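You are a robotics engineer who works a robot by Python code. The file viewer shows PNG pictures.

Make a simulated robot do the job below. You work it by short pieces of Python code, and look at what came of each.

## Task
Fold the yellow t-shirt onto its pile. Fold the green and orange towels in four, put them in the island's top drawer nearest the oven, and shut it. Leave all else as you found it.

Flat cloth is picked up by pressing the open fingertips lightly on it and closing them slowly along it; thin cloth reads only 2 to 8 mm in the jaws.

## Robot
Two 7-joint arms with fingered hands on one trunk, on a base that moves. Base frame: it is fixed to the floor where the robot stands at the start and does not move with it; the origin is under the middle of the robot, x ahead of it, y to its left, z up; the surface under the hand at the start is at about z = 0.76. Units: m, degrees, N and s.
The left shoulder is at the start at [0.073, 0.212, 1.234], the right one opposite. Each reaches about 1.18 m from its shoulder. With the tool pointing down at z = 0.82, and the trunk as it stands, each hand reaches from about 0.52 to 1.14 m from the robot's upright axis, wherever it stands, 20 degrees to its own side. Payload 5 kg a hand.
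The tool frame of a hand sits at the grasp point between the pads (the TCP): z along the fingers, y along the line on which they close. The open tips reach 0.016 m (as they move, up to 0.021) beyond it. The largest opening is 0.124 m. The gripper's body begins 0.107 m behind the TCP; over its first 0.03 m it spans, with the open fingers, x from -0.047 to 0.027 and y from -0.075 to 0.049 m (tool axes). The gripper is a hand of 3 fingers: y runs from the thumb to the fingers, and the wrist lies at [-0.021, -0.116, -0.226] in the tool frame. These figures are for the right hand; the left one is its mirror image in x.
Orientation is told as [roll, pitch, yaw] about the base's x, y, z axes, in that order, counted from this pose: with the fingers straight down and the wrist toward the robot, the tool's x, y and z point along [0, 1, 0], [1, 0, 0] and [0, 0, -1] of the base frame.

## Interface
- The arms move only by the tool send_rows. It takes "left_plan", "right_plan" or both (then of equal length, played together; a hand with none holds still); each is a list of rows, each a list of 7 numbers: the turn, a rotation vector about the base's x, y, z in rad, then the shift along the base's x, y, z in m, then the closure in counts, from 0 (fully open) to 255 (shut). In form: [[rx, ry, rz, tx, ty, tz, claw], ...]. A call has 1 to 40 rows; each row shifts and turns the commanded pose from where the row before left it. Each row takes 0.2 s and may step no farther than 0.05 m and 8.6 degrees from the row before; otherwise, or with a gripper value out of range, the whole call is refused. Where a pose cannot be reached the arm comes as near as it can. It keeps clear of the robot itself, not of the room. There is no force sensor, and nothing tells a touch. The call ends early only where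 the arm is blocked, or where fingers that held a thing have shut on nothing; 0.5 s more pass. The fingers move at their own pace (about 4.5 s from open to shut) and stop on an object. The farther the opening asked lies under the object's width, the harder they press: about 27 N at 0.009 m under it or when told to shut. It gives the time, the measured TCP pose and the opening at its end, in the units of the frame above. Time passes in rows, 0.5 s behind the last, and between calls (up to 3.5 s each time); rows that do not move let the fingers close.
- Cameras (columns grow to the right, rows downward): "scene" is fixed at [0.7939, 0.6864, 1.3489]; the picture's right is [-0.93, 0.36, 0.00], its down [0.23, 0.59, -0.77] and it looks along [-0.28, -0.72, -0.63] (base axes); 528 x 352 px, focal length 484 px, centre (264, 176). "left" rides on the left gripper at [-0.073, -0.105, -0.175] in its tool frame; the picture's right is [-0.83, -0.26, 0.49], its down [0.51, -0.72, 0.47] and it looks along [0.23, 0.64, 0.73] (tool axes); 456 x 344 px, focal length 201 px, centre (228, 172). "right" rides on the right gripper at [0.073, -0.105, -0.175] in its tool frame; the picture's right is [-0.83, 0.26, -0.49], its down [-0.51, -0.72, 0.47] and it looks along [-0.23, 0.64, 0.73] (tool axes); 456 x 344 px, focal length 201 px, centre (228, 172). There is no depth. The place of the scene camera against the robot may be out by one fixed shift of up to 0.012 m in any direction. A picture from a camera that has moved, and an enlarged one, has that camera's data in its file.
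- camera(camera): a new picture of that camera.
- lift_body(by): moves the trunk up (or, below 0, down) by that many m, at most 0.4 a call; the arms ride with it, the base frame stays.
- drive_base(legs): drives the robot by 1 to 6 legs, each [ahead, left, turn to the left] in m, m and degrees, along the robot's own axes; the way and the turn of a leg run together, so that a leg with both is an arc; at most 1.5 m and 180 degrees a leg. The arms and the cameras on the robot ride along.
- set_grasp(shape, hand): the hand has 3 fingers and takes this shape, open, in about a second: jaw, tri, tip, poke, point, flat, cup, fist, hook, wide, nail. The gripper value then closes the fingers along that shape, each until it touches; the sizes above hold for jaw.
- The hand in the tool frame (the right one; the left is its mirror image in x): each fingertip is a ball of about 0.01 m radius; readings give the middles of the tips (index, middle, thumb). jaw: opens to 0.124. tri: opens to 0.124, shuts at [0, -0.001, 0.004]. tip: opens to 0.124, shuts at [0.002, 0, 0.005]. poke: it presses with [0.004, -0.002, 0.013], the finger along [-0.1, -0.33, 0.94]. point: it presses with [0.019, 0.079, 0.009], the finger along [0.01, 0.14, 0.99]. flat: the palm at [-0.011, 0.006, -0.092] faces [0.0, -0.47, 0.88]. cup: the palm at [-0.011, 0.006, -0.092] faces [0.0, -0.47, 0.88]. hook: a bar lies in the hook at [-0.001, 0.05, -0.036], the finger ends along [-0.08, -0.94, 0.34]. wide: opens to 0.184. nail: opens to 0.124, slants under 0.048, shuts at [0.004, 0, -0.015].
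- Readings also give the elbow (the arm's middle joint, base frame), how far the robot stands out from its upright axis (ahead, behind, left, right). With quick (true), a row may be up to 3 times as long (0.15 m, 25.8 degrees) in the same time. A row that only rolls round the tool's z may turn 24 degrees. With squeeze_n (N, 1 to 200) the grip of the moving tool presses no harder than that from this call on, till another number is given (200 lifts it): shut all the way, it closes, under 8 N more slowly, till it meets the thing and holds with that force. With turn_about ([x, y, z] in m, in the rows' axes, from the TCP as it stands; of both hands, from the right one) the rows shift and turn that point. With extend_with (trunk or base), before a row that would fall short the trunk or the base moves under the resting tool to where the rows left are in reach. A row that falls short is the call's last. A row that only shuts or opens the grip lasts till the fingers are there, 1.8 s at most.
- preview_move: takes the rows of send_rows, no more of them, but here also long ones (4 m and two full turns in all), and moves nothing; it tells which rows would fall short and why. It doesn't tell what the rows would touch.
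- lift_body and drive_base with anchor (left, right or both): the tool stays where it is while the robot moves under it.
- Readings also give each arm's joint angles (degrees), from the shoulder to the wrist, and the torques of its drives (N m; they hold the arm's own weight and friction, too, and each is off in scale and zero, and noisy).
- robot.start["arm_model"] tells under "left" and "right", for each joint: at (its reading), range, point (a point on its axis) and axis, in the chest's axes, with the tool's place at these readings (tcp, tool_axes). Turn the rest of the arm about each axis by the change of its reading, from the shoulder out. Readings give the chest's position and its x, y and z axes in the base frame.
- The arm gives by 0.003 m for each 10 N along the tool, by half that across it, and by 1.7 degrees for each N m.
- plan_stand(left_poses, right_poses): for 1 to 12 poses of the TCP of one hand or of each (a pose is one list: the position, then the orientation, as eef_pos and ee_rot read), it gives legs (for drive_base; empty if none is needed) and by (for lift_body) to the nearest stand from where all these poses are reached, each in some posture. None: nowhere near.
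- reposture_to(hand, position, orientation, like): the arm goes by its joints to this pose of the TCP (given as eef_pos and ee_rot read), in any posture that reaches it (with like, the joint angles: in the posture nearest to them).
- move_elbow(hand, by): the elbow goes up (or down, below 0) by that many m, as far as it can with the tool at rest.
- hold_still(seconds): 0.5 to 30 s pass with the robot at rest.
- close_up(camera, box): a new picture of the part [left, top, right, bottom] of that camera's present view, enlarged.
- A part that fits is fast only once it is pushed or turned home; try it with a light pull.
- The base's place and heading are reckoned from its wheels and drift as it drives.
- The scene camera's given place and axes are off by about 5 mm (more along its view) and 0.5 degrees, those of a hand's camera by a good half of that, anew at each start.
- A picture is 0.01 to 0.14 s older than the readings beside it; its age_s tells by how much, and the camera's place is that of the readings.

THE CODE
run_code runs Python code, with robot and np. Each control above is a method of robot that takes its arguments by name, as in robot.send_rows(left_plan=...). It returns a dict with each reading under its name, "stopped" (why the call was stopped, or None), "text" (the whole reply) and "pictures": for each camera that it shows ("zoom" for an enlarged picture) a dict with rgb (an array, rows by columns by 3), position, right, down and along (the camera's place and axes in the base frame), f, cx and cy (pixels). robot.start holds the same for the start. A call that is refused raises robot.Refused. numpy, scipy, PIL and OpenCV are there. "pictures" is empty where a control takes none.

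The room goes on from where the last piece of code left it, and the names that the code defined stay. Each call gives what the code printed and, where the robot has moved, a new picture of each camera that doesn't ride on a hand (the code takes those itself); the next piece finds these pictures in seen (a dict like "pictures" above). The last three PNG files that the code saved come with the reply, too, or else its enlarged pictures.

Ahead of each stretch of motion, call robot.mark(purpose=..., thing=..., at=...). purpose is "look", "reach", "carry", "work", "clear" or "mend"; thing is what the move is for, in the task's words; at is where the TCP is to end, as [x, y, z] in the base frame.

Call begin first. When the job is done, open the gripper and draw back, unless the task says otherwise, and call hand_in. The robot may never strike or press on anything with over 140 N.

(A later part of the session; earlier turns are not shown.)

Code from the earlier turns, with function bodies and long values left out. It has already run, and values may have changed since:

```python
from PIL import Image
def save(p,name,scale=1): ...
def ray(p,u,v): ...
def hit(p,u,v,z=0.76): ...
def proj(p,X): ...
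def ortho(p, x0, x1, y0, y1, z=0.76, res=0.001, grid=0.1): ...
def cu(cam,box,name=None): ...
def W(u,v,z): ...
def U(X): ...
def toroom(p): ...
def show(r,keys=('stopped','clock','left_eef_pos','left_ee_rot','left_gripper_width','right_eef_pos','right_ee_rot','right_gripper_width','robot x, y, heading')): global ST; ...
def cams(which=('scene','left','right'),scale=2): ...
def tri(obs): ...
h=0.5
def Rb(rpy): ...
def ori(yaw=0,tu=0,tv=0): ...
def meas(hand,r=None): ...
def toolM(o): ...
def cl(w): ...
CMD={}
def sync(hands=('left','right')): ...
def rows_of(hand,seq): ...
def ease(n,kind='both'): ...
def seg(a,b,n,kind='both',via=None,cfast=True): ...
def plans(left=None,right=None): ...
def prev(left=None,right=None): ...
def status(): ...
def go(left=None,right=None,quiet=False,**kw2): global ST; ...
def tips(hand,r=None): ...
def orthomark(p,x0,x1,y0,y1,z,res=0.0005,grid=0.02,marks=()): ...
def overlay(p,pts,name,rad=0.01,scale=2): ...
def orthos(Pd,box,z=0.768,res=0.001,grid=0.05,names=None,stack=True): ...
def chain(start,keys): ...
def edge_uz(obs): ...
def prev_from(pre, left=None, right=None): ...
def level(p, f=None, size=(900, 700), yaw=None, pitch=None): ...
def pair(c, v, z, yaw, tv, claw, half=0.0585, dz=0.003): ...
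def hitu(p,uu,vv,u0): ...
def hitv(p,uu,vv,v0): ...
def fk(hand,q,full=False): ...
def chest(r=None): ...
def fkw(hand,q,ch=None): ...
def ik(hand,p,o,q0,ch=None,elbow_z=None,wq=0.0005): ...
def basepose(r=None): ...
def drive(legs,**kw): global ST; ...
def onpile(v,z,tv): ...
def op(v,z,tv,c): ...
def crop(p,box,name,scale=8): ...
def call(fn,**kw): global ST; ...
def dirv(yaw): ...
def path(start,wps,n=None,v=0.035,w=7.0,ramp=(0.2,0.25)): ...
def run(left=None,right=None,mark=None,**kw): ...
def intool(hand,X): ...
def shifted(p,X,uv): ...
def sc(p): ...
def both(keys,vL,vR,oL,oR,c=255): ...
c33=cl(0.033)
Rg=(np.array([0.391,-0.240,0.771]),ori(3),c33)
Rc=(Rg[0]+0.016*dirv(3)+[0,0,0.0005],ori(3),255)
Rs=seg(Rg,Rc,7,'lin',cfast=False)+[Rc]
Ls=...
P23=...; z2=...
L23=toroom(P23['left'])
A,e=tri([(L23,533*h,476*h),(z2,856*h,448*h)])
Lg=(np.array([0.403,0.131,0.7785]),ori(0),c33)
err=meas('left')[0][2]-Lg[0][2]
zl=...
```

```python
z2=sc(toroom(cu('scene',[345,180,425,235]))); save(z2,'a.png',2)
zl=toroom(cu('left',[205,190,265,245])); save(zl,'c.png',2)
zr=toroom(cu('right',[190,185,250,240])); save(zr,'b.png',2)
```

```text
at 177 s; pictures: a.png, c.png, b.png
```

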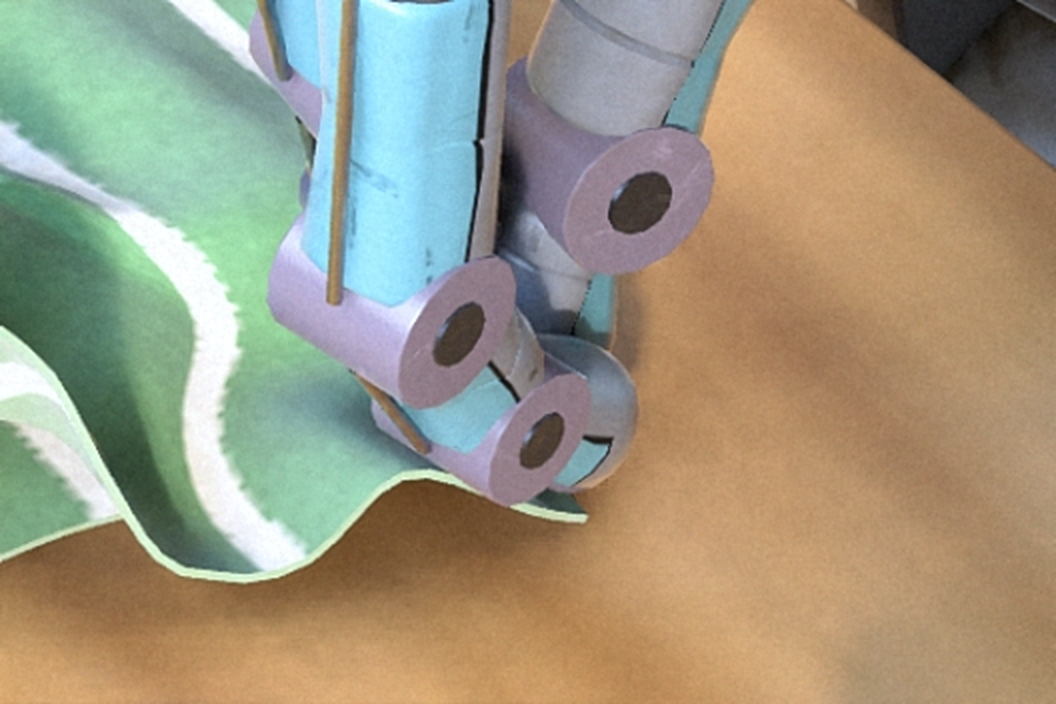

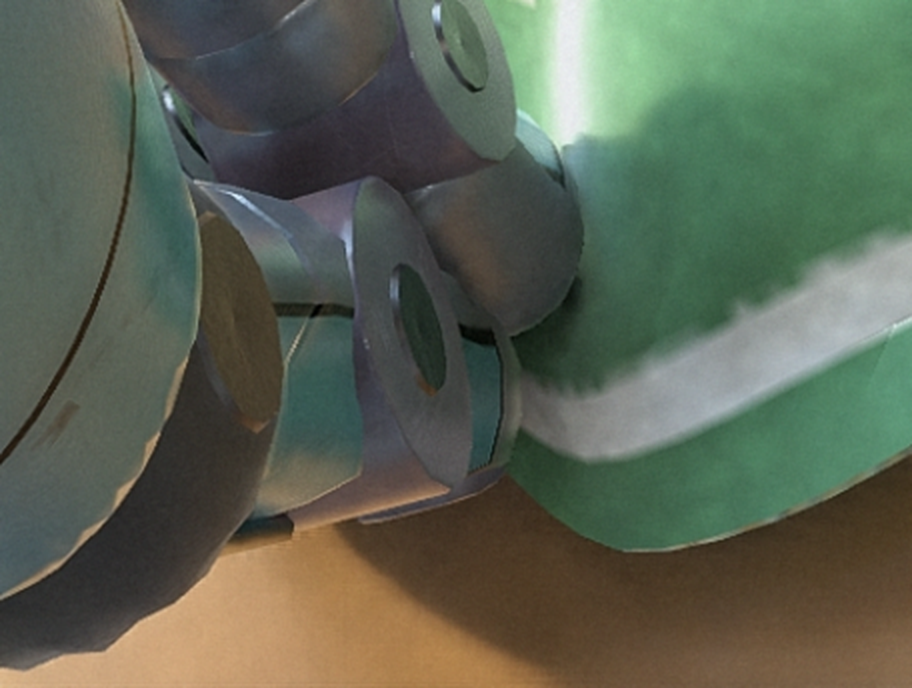

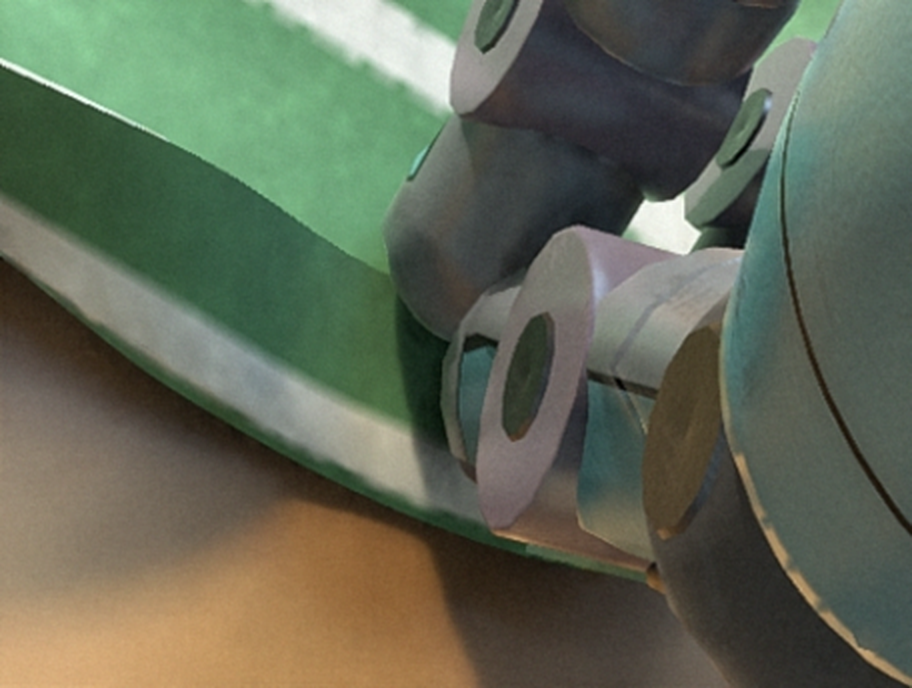

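```python
c4=cl(0.04)
Ls=path(CMD['left'],[([0.419,0.133,0.805],ori(-5),c4),([0.428,0.140,0.835],ori(-80),c4)],v=0.02,w=7.5)
if run(Ls,None,mark=('mend','green towel, left top corner',[0.428,0.14,0.78])):
    zl=toroom(cu('left',[170,130,350,300])); save(zl,'b.png',2)
    z2=sc(toroom(cu('scene',[300,160,420,240]))); save(z2,'a.png',2)
    Image.fromarray(orthomark(zl,0.36,0.54,0.04,0.22,0.770,res=0.0003,marks=tips('left'))).save('c.png')
```

```text
left_plan 14 max step 0.013 7.4
every row is in reach
left fingertips at the last pose, as now bent (base frame): [[0.395, 0.195, 0.831], [0.418, 0.206, 0.832], [0.403, 0.206, 0.832]]
left uvz [0.4288 0.1391 0.8356] err mm [ 0.8 -0.9  0.6] rot err [ 0.  0. -0.] w 0.0384 
   q [77.7, 38.9, -57.6, 102.4, 86.7, -72.9, -44.3] tq [39.48, 10.51, 18.36, 4.45, 0.84, 0.52, 0.4] 
   tips [[-0.008, 0.0287, 0.0056], [0.0164, 0.0302, 0.0052], [0.0003, -0.0307, 0.0038]] elbow [0.062 0.496 0.999]
right uvz [ 0.4066 -0.2404  0.774 ] err mm [-0.4 -1.2  2.5] rot err [ 0.  -0.3  0. ] w 0.0015 
   q [81.5, 75.9, -88.9, 134.4, 19.8, -67.4, 88.9] tq [21.52, 10.28, 9.5, 10.16, -0.53, 0.39, 0.07] 
   tips [[0.0086, 0.0076, 0.0041], [-0.0148, 0.0058, 0.0023], [-0.0002, -0.0029, -0.0008]] elbow [ 0.175 -0.669  1.147]
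stopped None clock 180.4 chest [-0.132 -0.06   1.245]
at 180 s; pictures: scene, b.png, a.png, c.png
```

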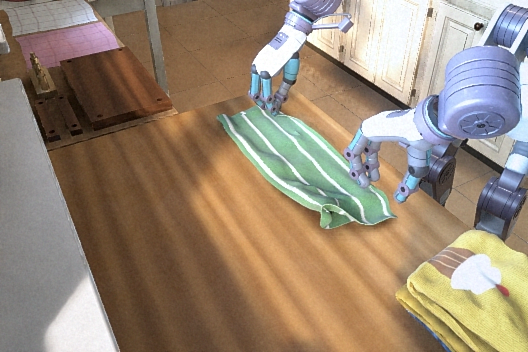

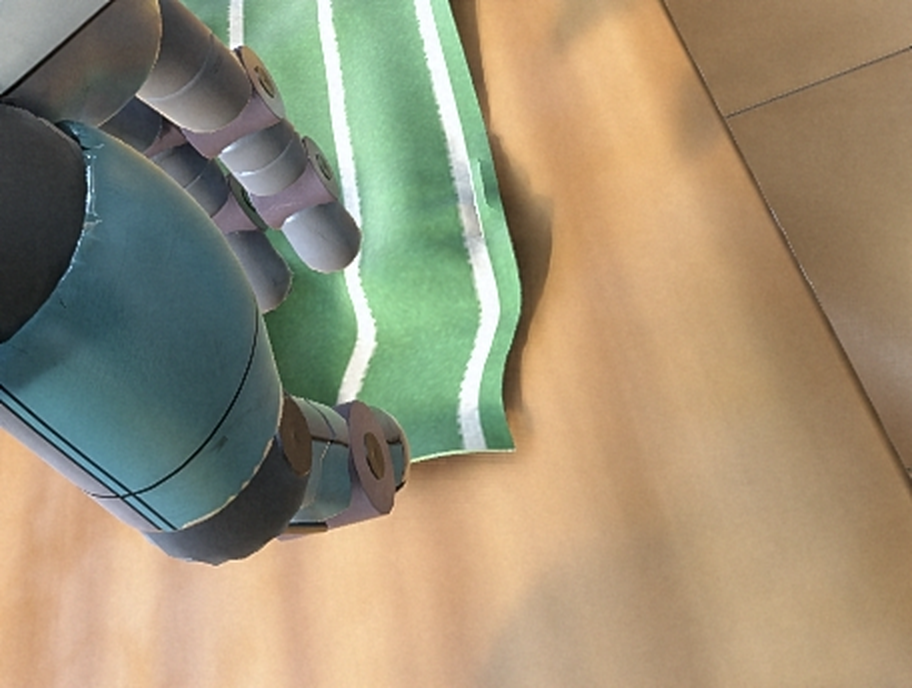

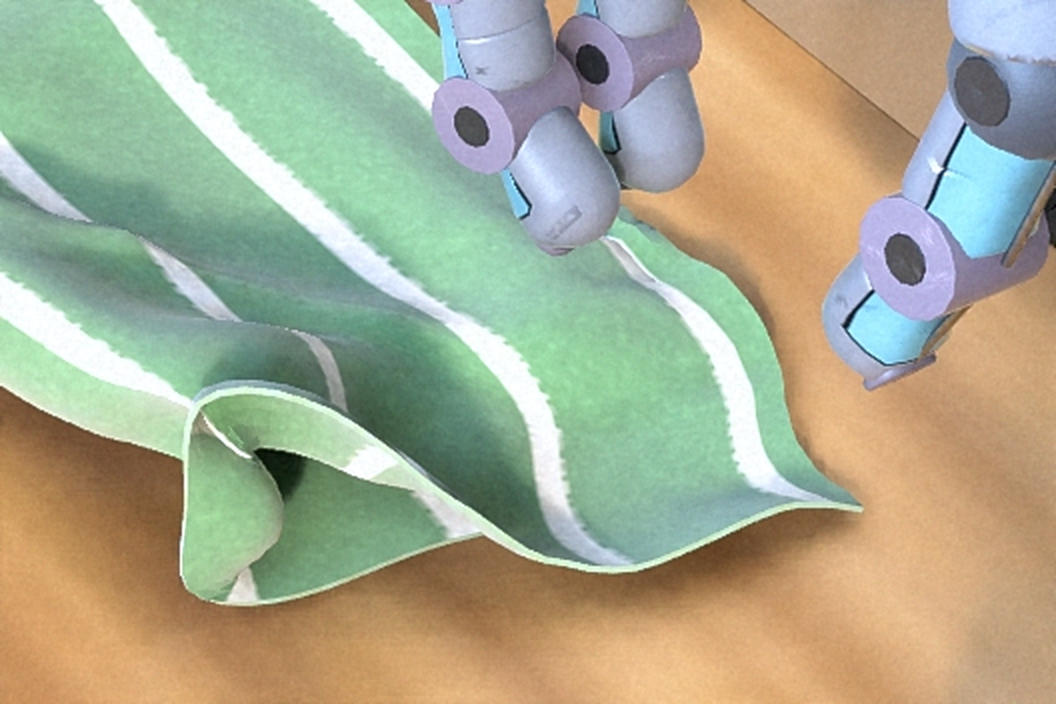

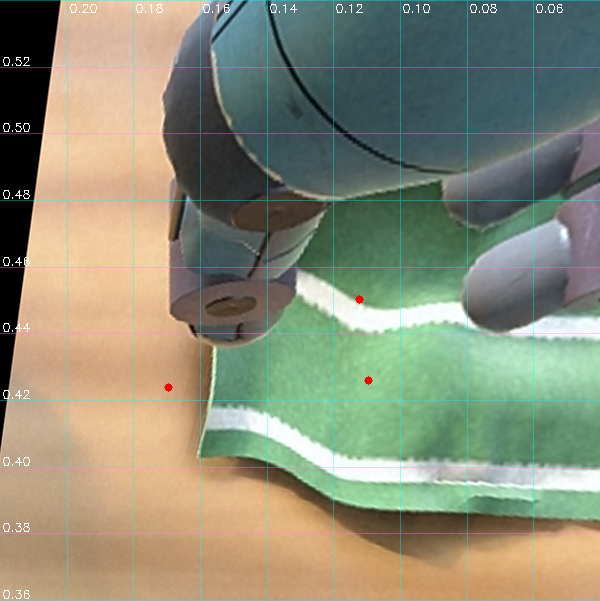

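```python
Lg=(np.array([0.420,0.142,0.777]),ori(-84,0,1.5),c4)
go(seg(CMD['left'],Lg,5,'both'))
err=meas('left')[0][2]-Lg[0][2]; print(err)
zl=toroom(cu('left',[170,160,330,290])); save(zl,'b.png',2)
if err>0.002:
    Lc=(Lg[0]+0.021*dirv(-84),Lg[1],255)
    go(seg(Lg,Lc,8,'lin',cfast=False)+[Lc,Lc])
    zl=toroom(cu('left',[170,160,330,290])); save(zl,'c.png',2)
```

```text
left uvz [0.4199 0.1409 0.7805] err mm [-0.1 -1.1  3.5] rot err [-0.4 -0.1  0.2] w 0.0388 
   q [75.6, 38.4, -60.3, 99.7, 85.9, -71.4, -50.8] tq [33.98, 10.83, 15.08, 3.44, 0.15, 0.03, 0.32] 
   tips [[-0.008, 0.0287, 0.0056], [0.0159, 0.0294, 0.0044], [0.0003, -0.0307, 0.0038]] elbow [0.056 0.491 0.984]
right uvz [ 0.4064 -0.2404  0.774 ] err mm [-0.6 -1.2  2.5] rot err [ 0.  -0.3  0. ] w 0.0015 
   q [81.6, 75.9, -88.9, 134.4, 19.9, -67.4, 88.9] tq [21.49, 10.72, 8.53, 10.26, -0.64, 0.33, -0.05] 
   tips [[0.0086, 0.0076, 0.0041], [-0.0148, 0.0058, 0.0023], [-0.0002, -0.0029, -0.0008]] elbow [ 0.175 -0.669  1.146]
stopped None clock 181.9 chest [-0.133 -0.06   1.244]
0.0034999999999999476
left uvz [0.4217 0.1209 0.7792] err mm [-0.5 -0.2  2.2] rot err [-0.1  0.   0.1] w 0.0049 
   q [75.8, 36.7, -61.0, 99.9, 84.3, -71.4, -48.8] tq [37.79, 10.04, 17.48, 4.78, 0.56, 0.52, 0.3] 
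   tips [[-0.0089, 0.0087, 0.0032], [0.0157, 0.0051, 0.0003], [0.0005, -0.0027, 0.0]] elbow [0.065 0.481 0.979]
right uvz [ 0.4064 -0.2404  0.774 ] err mm [-0.6 -1.2  2.5] rot err [ 0.  -0.3  0. ] w 0.0015 
   q [81.6, 75.9, -88.8, 134.4, 19.9, -67.4, 88.9] tq [21.46, 10.97, 9.13, 10.17, -0.66, 0.48, 0.02] 
   tips [[0.0086, 0.0076, 0.0041], [-0.0148, 0.0058, 0.0023], [-0.0004, -0.0015, -0.0001]] elbow [ 0.175 -0.669  1.146]
stopped None clock 184.5 chest [-0.133 -0.06   1.244]
at 184 s; pictures: scene, b.png, c.png
```

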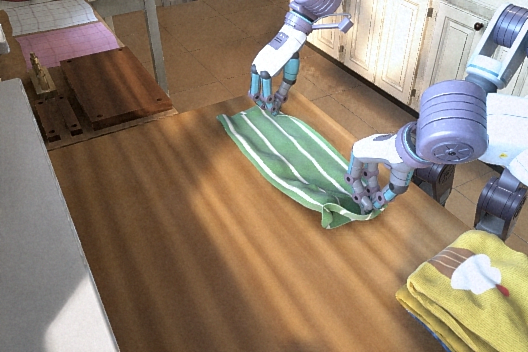

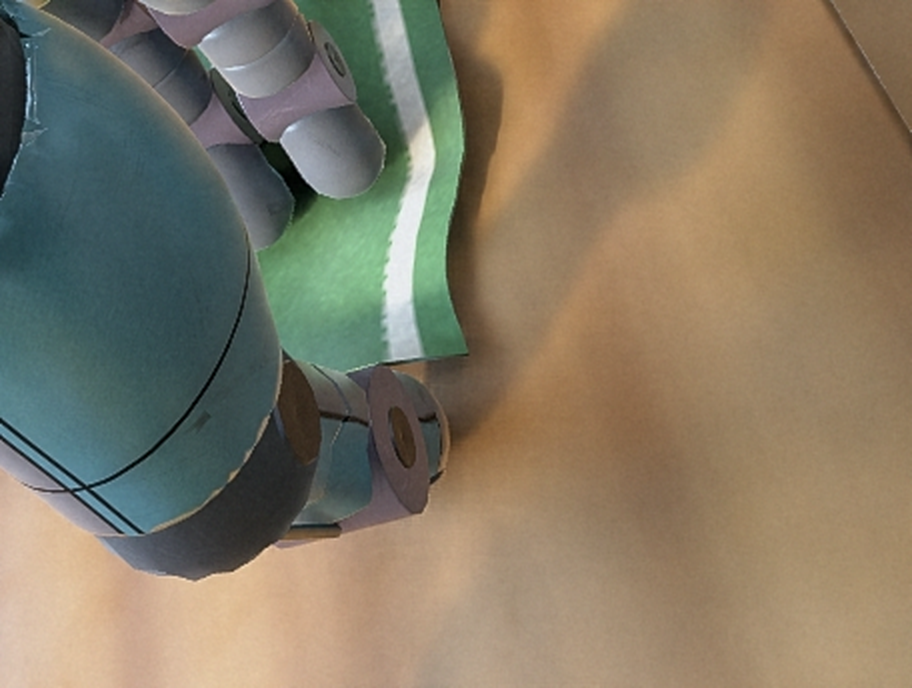

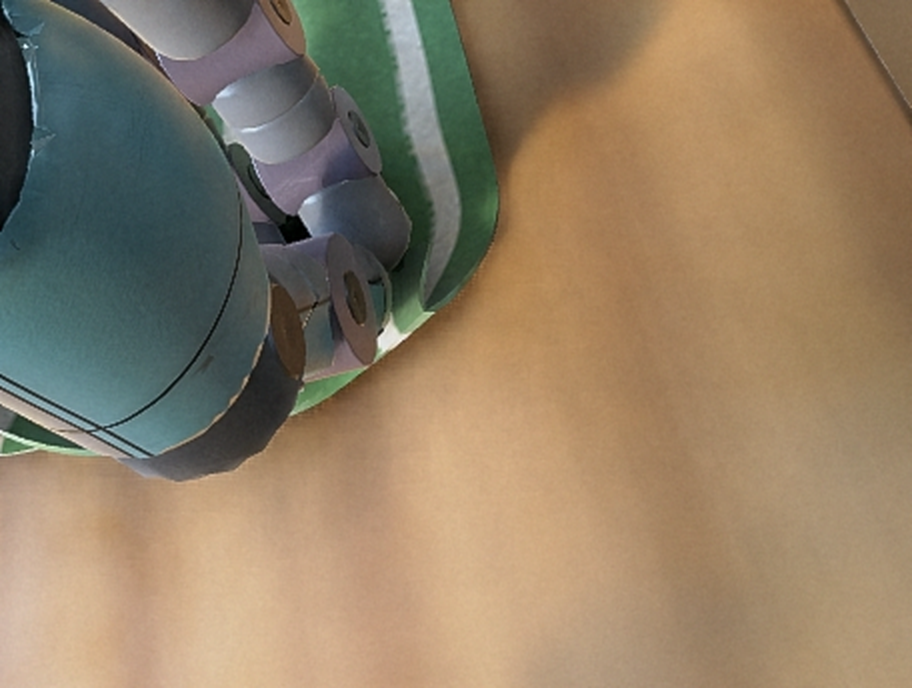

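```python
Le=(np.array([0.45,0.108,0.84]),ori(-75,0,0),255); Re=(np.array([0.44,-0.250,0.835]),ori(3),255)
go(seg(CMD['left'],Le,7,'both',via=[0.424,0.118,0.82]),seg(CMD['right'],Re,7,'both',via=[0.41,-0.242,0.815]))
P24=cams(('left','right'))
zs=sc(toroom(cu('scene',[190,70,430,250]))); save(zs,'b.png',2)
```

```text
left uvz [0.4503 0.1072 0.8406] err mm [ 0.3 -0.8  0.6] rot err [0.2 0.1 0. ] w 0.0002 
   q [79.4, 35.6, -59.1, 101.6, 82.6, -71.0, -36.8] tq [39.83, 9.14, 19.14, 5.08, 0.7, 0.81, 0.37] 
   tips [[-0.0098, 0.0091, 0.0045], [0.0145, 0.004, 0.0036], [0.0006, -0.0039, 0.001]] elbow [0.085 0.479 0.998]
right uvz [ 0.439  -0.2512  0.8359] err mm [-1.  -1.2  0.9] rot err [ 0.  -0.1  0.1] w 0.0053 
   q [86.3, 78.6, -83.6, 134.6, 30.6, -67.9, 81.6] tq [24.02, 10.31, 12.36, 8.34, -1.42, 0.36, 0.15] 
   tips [[0.0091, 0.0101, 0.0053], [-0.0162, 0.0097, 0.0048], [-0.001, -0.0093, 0.0018]] elbow [ 0.167 -0.678  1.171]
stopped None clock 186.4 chest [-0.132 -0.06   1.244]
at 186 s; pictures: scene, left.png, right.png, b.png
```

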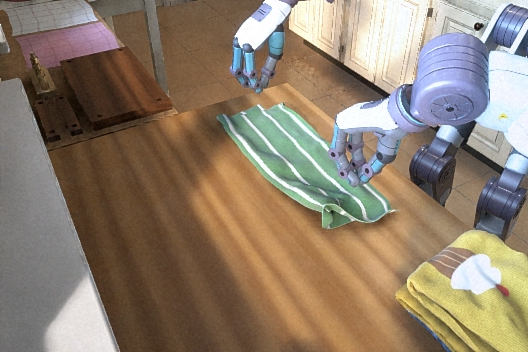

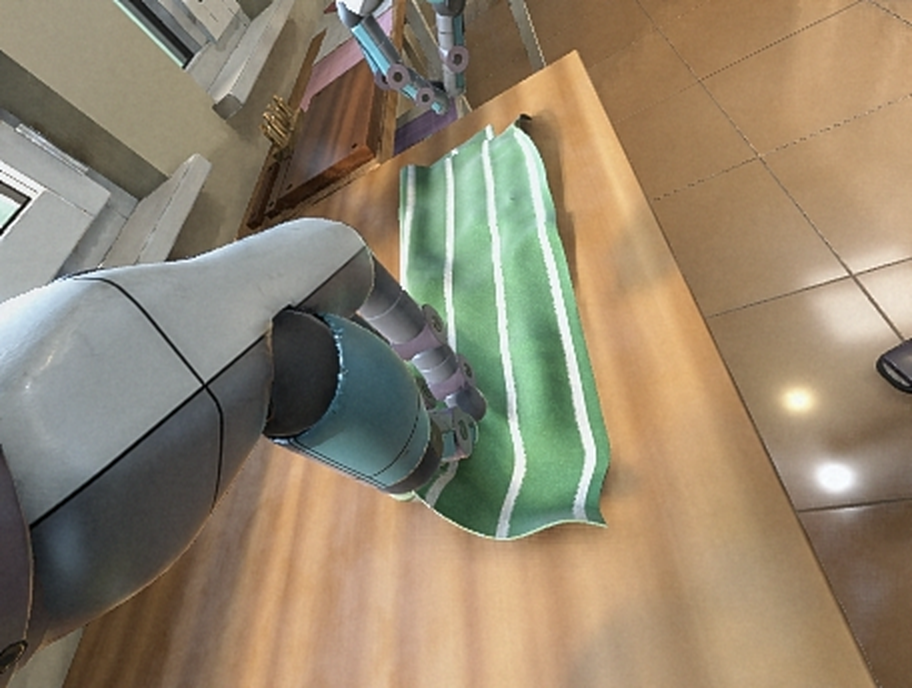

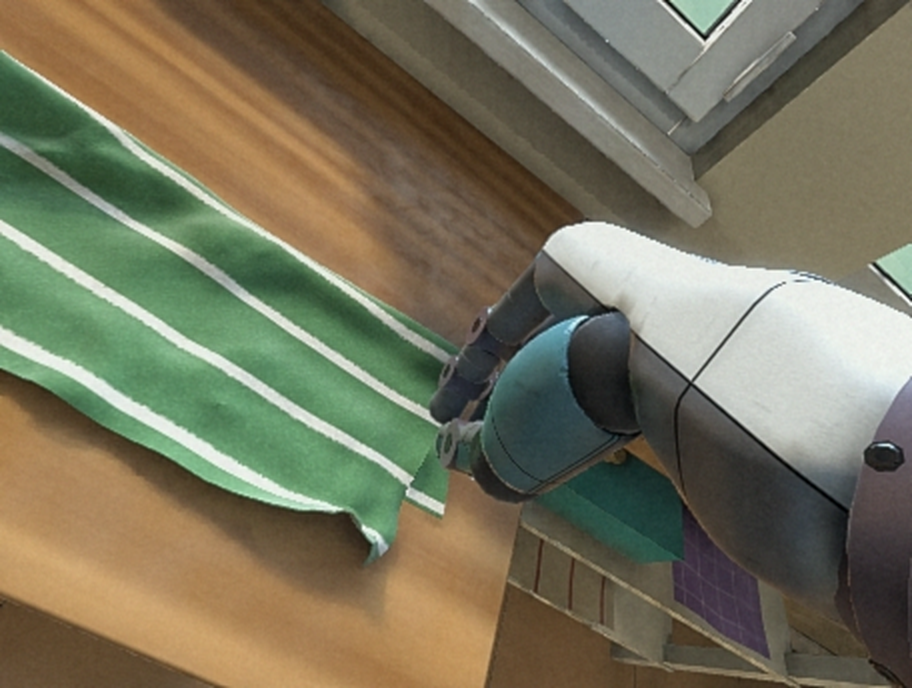

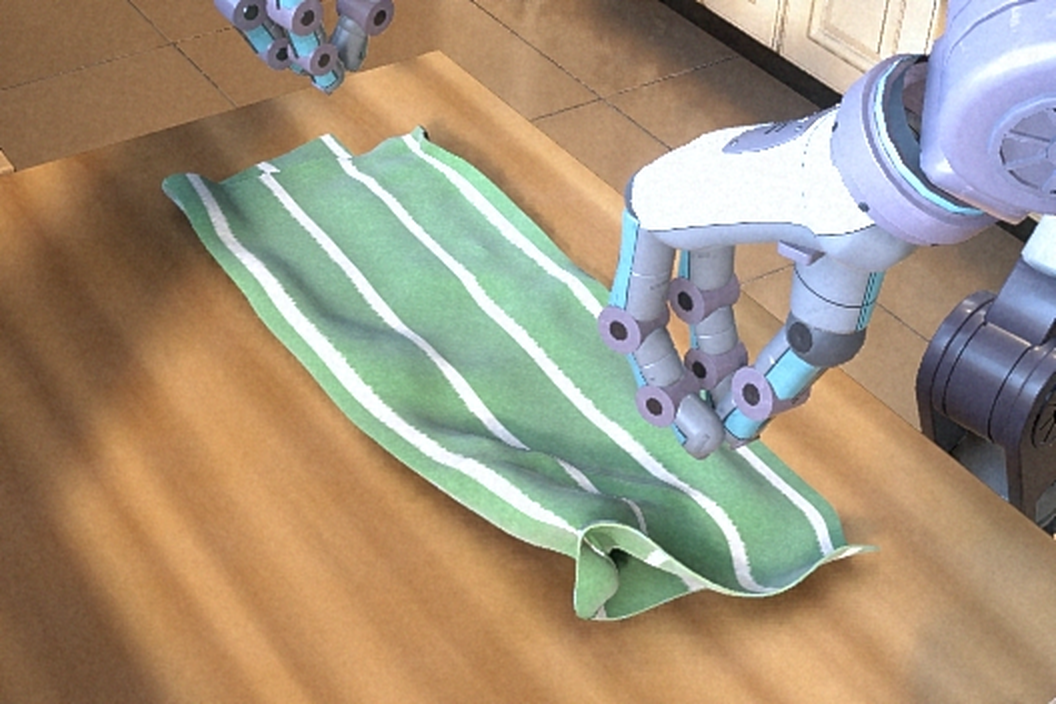

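```python
L24=toroom(P24['left']); R24=toroom(P24['right'])
a=ortho(L24,0.34,0.58,-0.02,0.22,z=0.769,res=0.0005,grid=0.02); b=ortho(R24,0.34,0.58,-0.32,-0.08,z=0.762,res=0.0005,grid=0.02)
Image.fromarray(np.hstack([a[:480,:480],b[:480,:480]])).save('a.png')
Image.fromarray(ortho(zs,0.33,0.60,-0.34,0.2,z=0.763,res=0.00055,grid=0.02)).save('b.png')
```

```text
at 186 s; pictures: a.png, b.png
```

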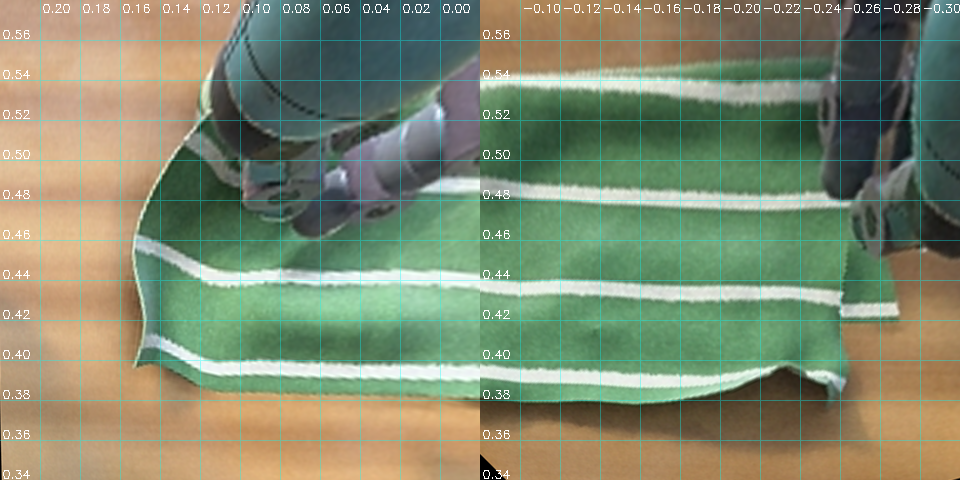

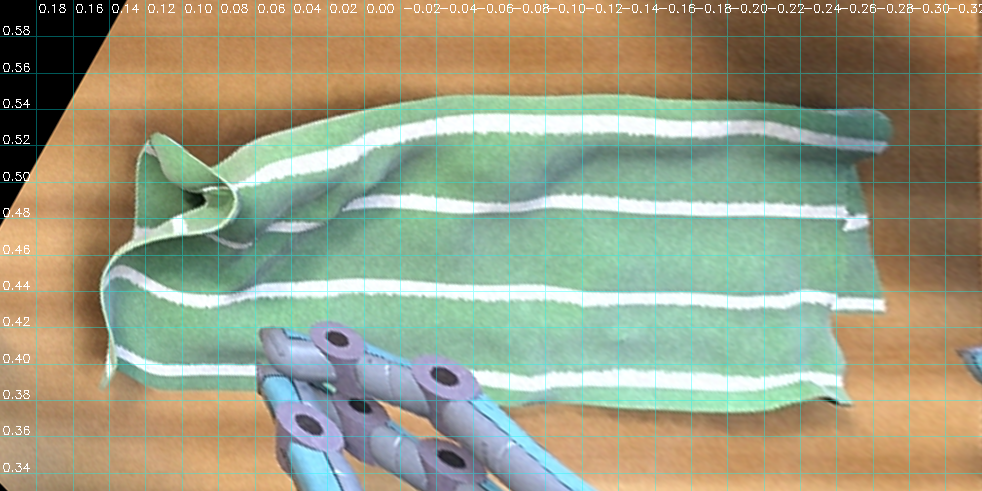

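```python
c44=cl(0.044)
Lg=(np.array([0.416,0.116,0.7765]),ori(-86,0,-1),c44); Rg=(np.array([0.417,-0.237,0.7705]),ori(2,1),c44)
Ls=path(CMD['left'],[([0.43,0.113,0.835],ori(-82),c44),([0.416,0.116,0.81],Lg[1],c44),Lg],n=10)
Rs=path(CMD['right'],[([0.428,-0.242,0.83],ori(2),c44),([0.417,-0.237,0.805],Rg[1],c44),Rg],n=10)
if run(Ls,Rs,mark=('mend','green towel, pinch both top corners',Rg[0])):
    zl=toroom(cu('left',[170,160,330,290])); save(zl,'b.png',2)
    zr=toroom(cu('right',[150,160,310,290])); save(zr,'c.png',2)
    z2=sc(toroom(cu('scene',[320,160,430,235]))); save(z2,'a.png',2)
```

```text
left_plan 10 max step 0.012 2.4
right_plan 10 max step 0.01 0.5
every row is in reach
left fingertips at the last pose, as now bent (base frame): [[0.387, 0.164, 0.772], [0.41, 0.174, 0.774], [0.394, 0.178, 0.776]]
right fingertips at the last pose, as now bent (base frame): [[0.454, -0.165, 0.766], [0.459, -0.189, 0.766], [0.437, -0.178, 0.769]]
left uvz [0.4154 0.1158 0.7794] err mm [-0.6 -0.2  2.9] rot err [ 0.  -0.3  0.2] w 0.0456 
   q [74.5, 36.8, -59.9, 99.9, 86.4, -71.2, -51.8] tq [35.79, 10.75, 15.14, 4.72, 0.44, 0.11, 0.38] 
   tips [[-0.0088, 0.0308, 0.0044], [0.0151, 0.0309, 0.004], [-0.0003, -0.0332, 0.0029]] elbow [0.059 0.481 0.974]
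right uvz [ 0.4158 -0.2371  0.7746] err mm [-1.2 -0.1  4.1] rot err [0.  0.1 0.1] w 0.0442 
   q [82.0, 75.0, -88.7, 133.5, 19.8, -68.2, 89.6] tq [19.87, 9.14, 6.99, 8.39, -0.15, 0.35, 0.07] 
   tips [[0.0097, 0.031, 0.0051], [-0.0157, 0.0311, 0.0049], [-0.0001, -0.0334, 0.003]] elbow [ 0.181 -0.665  1.143]
stopped None clock 189.0 chest [-0.134 -0.06   1.244]
at 190 s; pictures: scene, b.png, c.png, a.png
```

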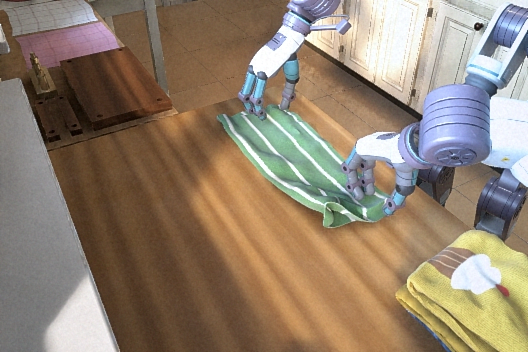

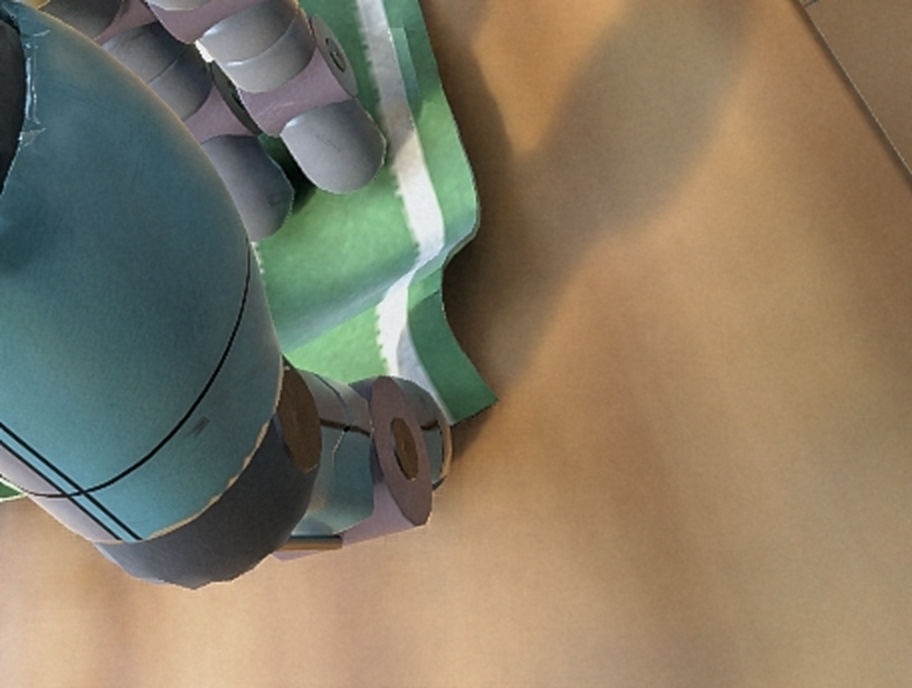

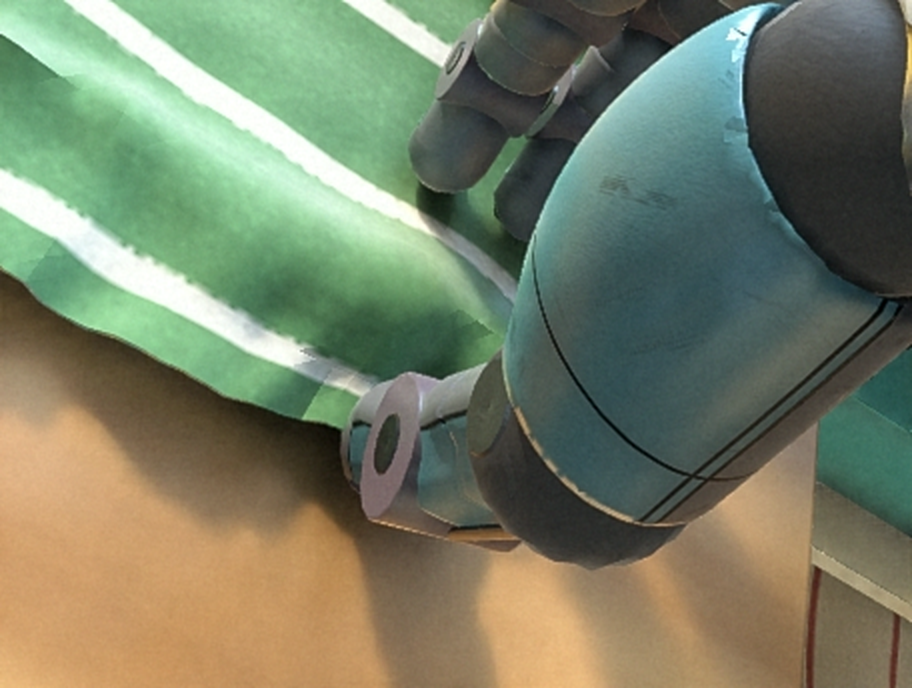

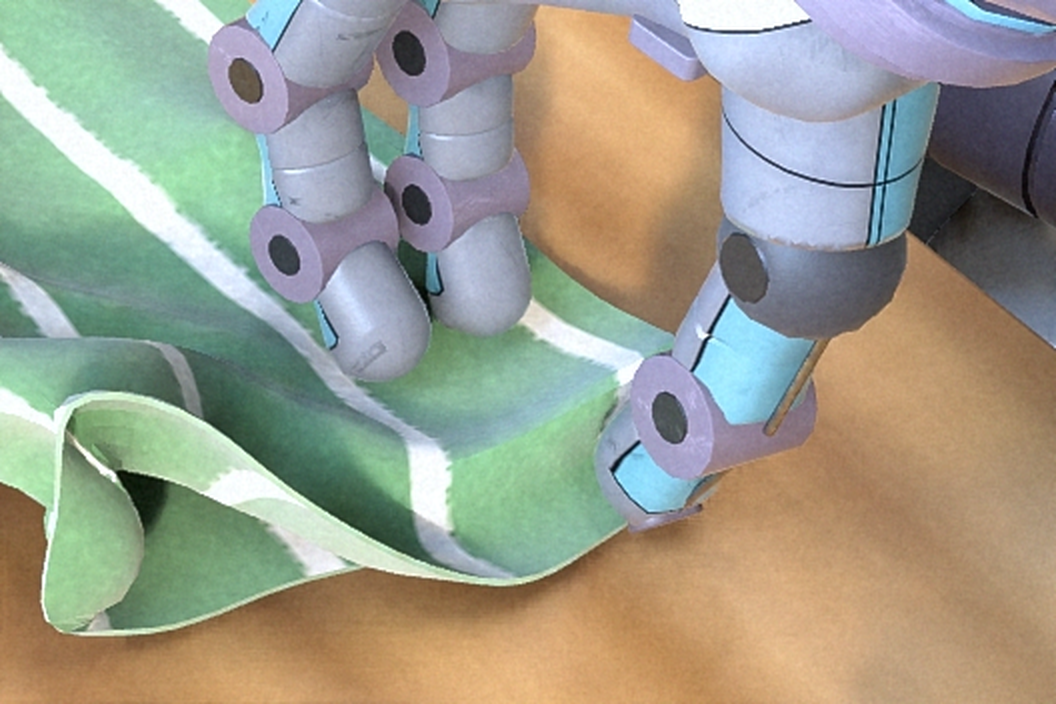

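```python
Lc=(Lg[0]+0.022*dirv(-86),Lg[1],255); Rc=(Rg[0]+0.022*dirv(2)+[0,0,0.0005],Rg[1],255)
go(seg(Lg,Lc,9,'lin',cfast=False)+[Lc,Lc],seg(Rg,Rc,9,'lin',cfast=False)+[Rc,Rc])
zl=toroom(cu('left',[190,170,290,250])); save(zl,'b.png',2)
zr=toroom(cu('right',[170,170,270,250])); save(zr,'c.png',2)
z2=sc(toroom(cu('scene',[320,160,430,235]))); save(z2,'a.png',2)
```

```text
left uvz [0.4166 0.0938 0.7794] err mm [-0.9 -0.2  2.9] rot err [ 0.1 -0.2  0.2] w 0.0054 
   q [74.7, 35.0, -60.5, 100.2, 84.9, -71.0, -49.7] tq [35.83, 9.33, 15.22, 4.85, 0.57, 0.35, 0.35] 
   tips [[-0.009, 0.0127, 0.0054], [0.0153, 0.0095, 0.0021], [-0.0013, -0.0052, 0.0013]] elbow [0.069 0.469 0.969]
right uvz [ 0.437  -0.2373  0.7747] err mm [-2.  -1.   3.7] rot err [ 0.  -0.2  0.1] w 0.0088 
   q [82.5, 74.2, -87.7, 131.1, 21.2, -66.9, 88.1] tq [23.13, 9.6, 10.11, 7.34, -1.02, 0.26, -0.07] 
   tips [[0.0079, 0.0137, 0.0038], [-0.0146, 0.0104, 0.0026], [0.0008, -0.0053, -0.0001]] elbow [ 0.187 -0.661  1.141]
stopped None clock 192.2 chest [-0.134 -0.06   1.244]
at 193 s; pictures: scene, b.png, c.png, a.png
```

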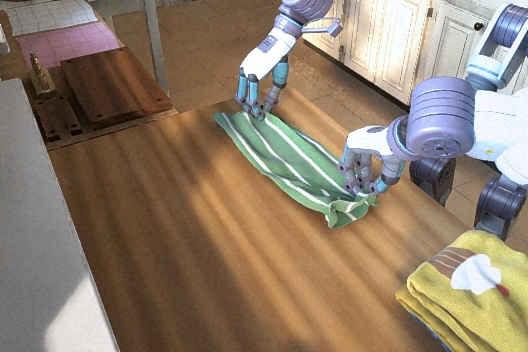

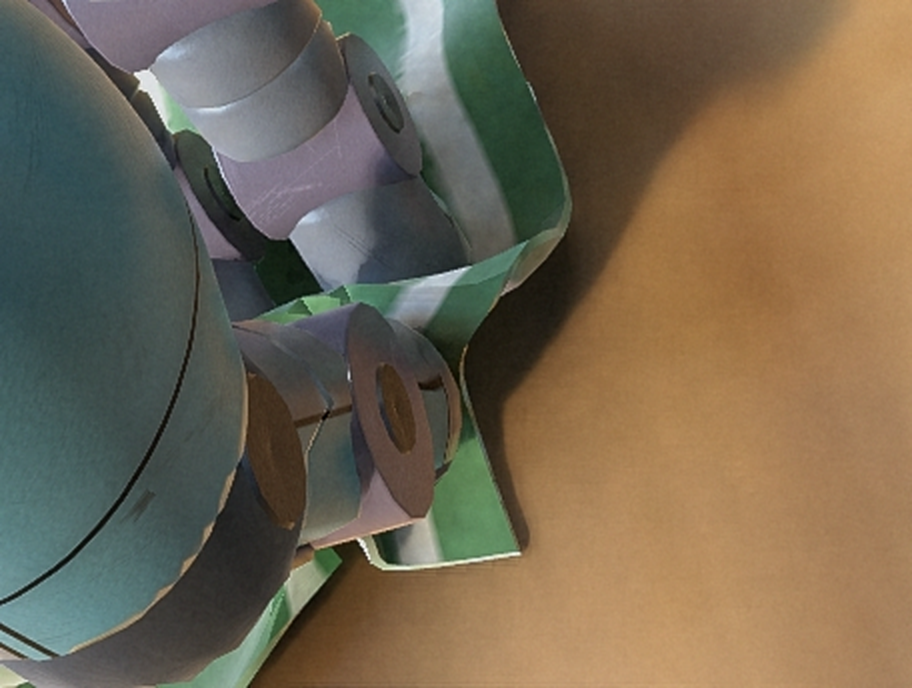

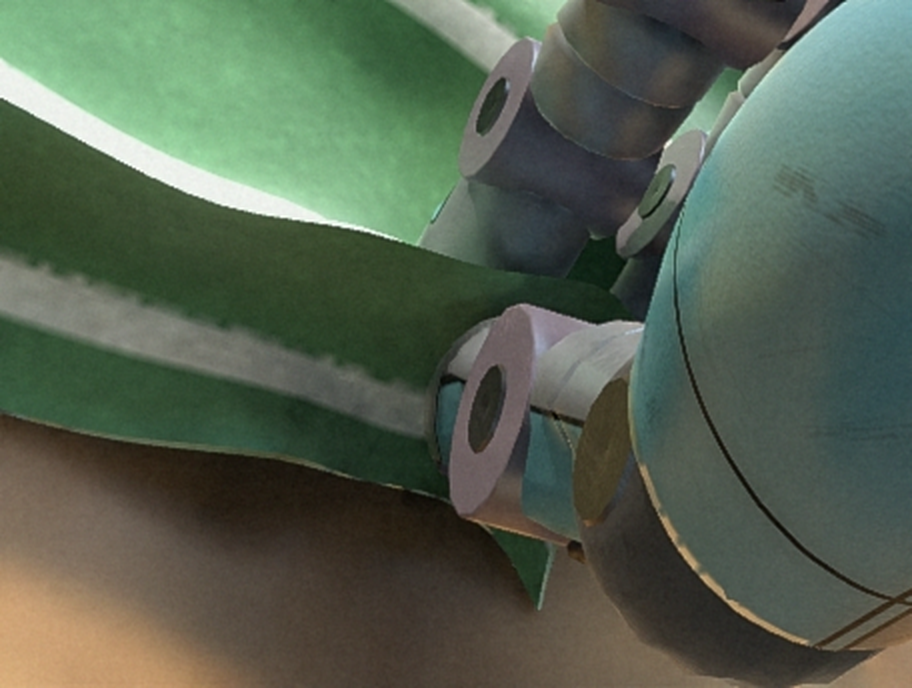

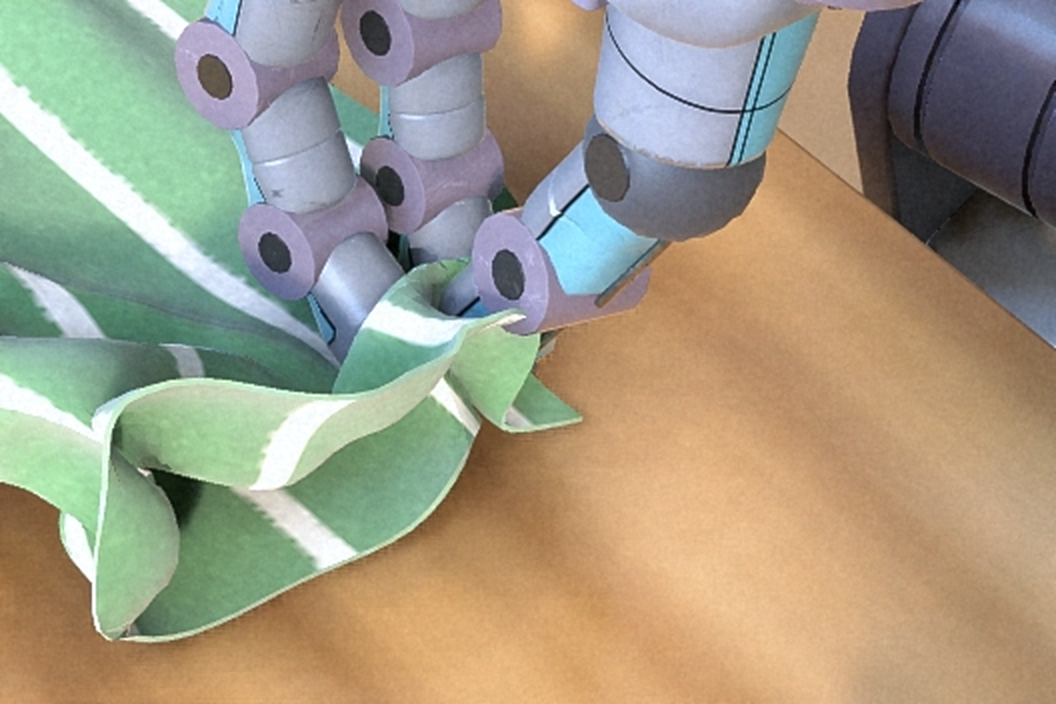

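```python
Ls=path(CMD['left'],[([0.44,0.086,0.845],ori(-80),255),([0.52,0.074,0.892],ori(-74),255),([0.605,0.068,0.885],ori(-70),255)],n=14)
Rs=path(CMD['right'],[([0.46,-0.243,0.828],ori(2),255),([0.53,-0.255,0.862],ori(2),255),([0.60,-0.261,0.85],ori(2),255)],n=14)
print(max(np.linalg.norm(a[0]-b[0]) for a,b in zip(Ls,Rs)))
if run(Ls,Rs,mark=('mend','green towel, open the first fold',[0.60,-0.261,0.85])):
    P25=cams(('left','right'))
    zs=sc(toroom(cu('scene',[160,70,410,250]))); save(zs,'b.png',2)
```

```text
0.3308942429236266
left_plan 14 max step 0.022 2.0
right_plan 14 max step 0.019 0.3
every row is in reach
left fingertips at the last pose, as now bent (base frame): [[0.587, 0.138, 0.881], [0.606, 0.155, 0.883], [0.585, 0.159, 0.885]]
right fingertips at the last pose, as now bent (base frame): [[0.641, -0.161, 0.847], [0.643, -0.186, 0.848], [0.625, -0.172, 0.85]]
left uvz [0.6054 0.0672 0.885 ] err mm [ 0.4 -0.8  0. ] rot err [-0.3 -0.1 -0.2] w 0.0032 
   q [89.4, 19.8, -58.6, 76.7, 82.3, -73.1, -39.9] tq [49.31, 4.48, 17.85, 5.32, 0.72, 0.73, 0.42] 
   tips [[-0.0115, 0.0119, 0.005], [0.0146, 0.0083, 0.0025], [-0.0013, -0.0052, 0.0013]] elbow [0.197 0.384 1.034]
right uvz [ 0.5989 -0.2621  0.851 ] err mm [-1.1 -1.1  1. ] rot err [-0.1 -0.2 -0. ] w 0.0041 
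   q [94.3, 70.4, -82.5, 113.2, 42.3, -62.0, 68.2] tq [34.76, 7.79, 15.16, 5.85, -1.34, 0.72, 0.04] 
   tips [[0.0086, 0.0131, 0.0042], [-0.016, 0.0079, 0.0023], [0.0021, -0.004, 0.0009]] elbow [ 0.226 -0.638  1.162]
stopped None clock 195.9 chest [-0.132 -0.06   1.244]
at 196 s; pictures: scene, left.png, right.png, b.png
```

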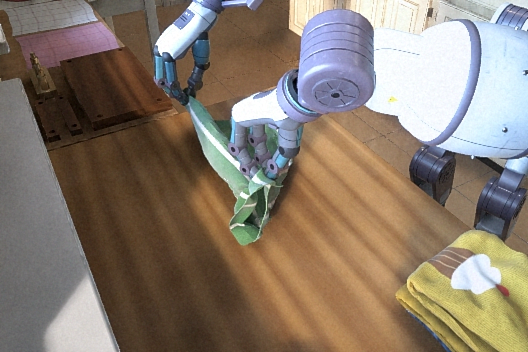

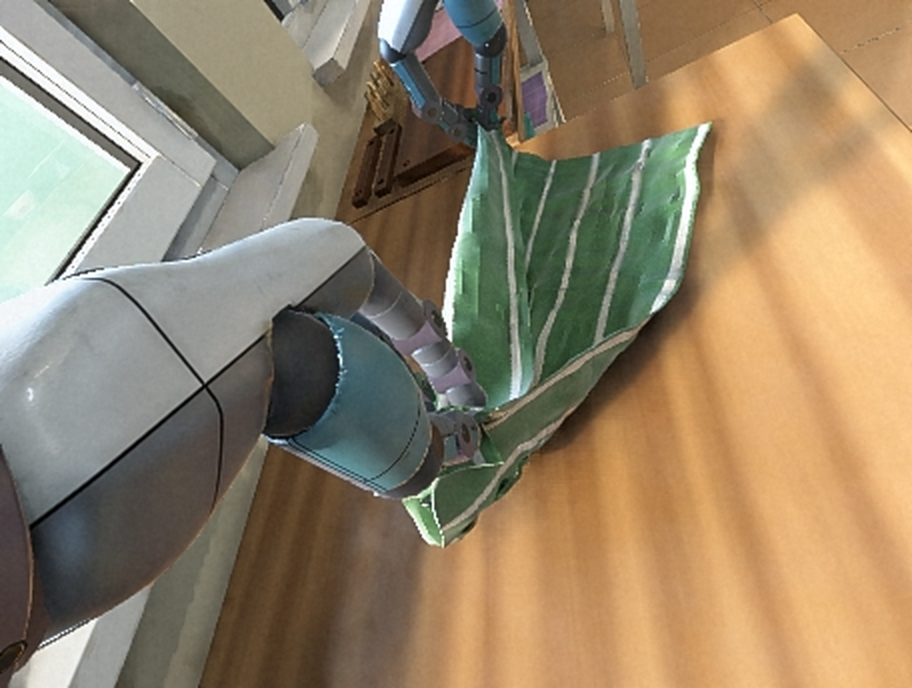

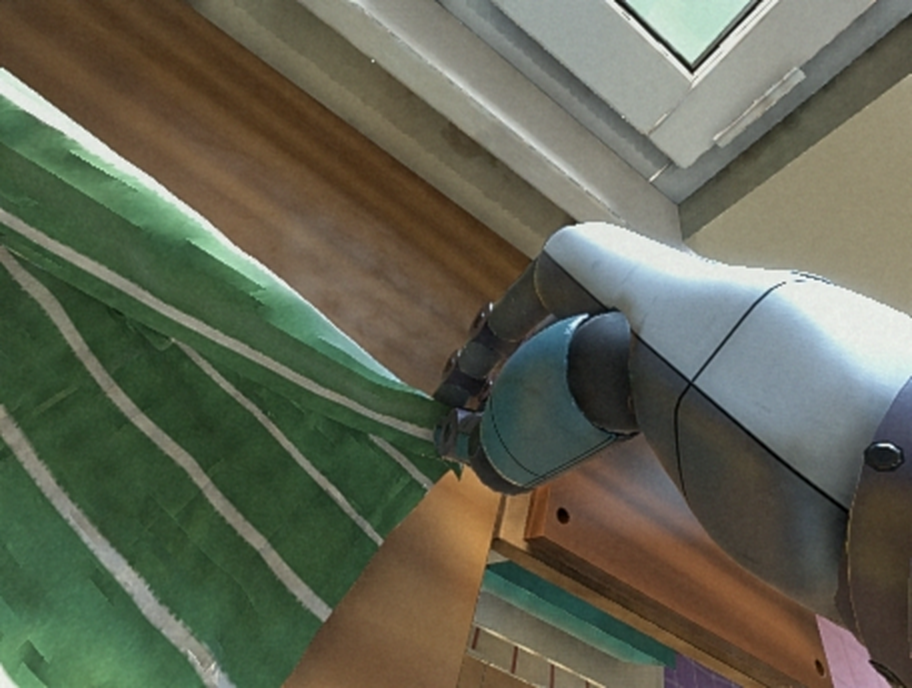

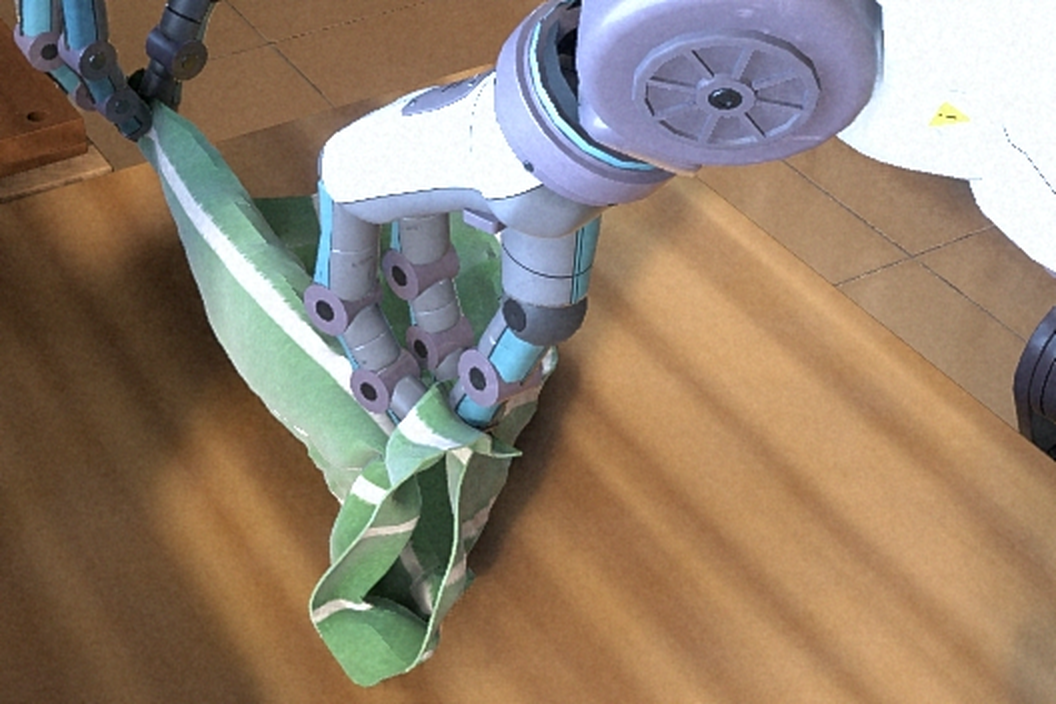

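```python
L25=toroom(P25['left'])
print('D',hit(L25,711*h,123*h,0.767).round(3))
Image.fromarray(ortho(L25,0.34,0.68,-0.34,0.16,z=0.767,res=0.0006,grid=0.02)).save('a.png')
z=cu('scene',[235,155,315,215]); save(z,'b.png',2)
```

```text
D [ 0.409 -0.241  0.767]
at 196 s; pictures: a.png, b.png
```

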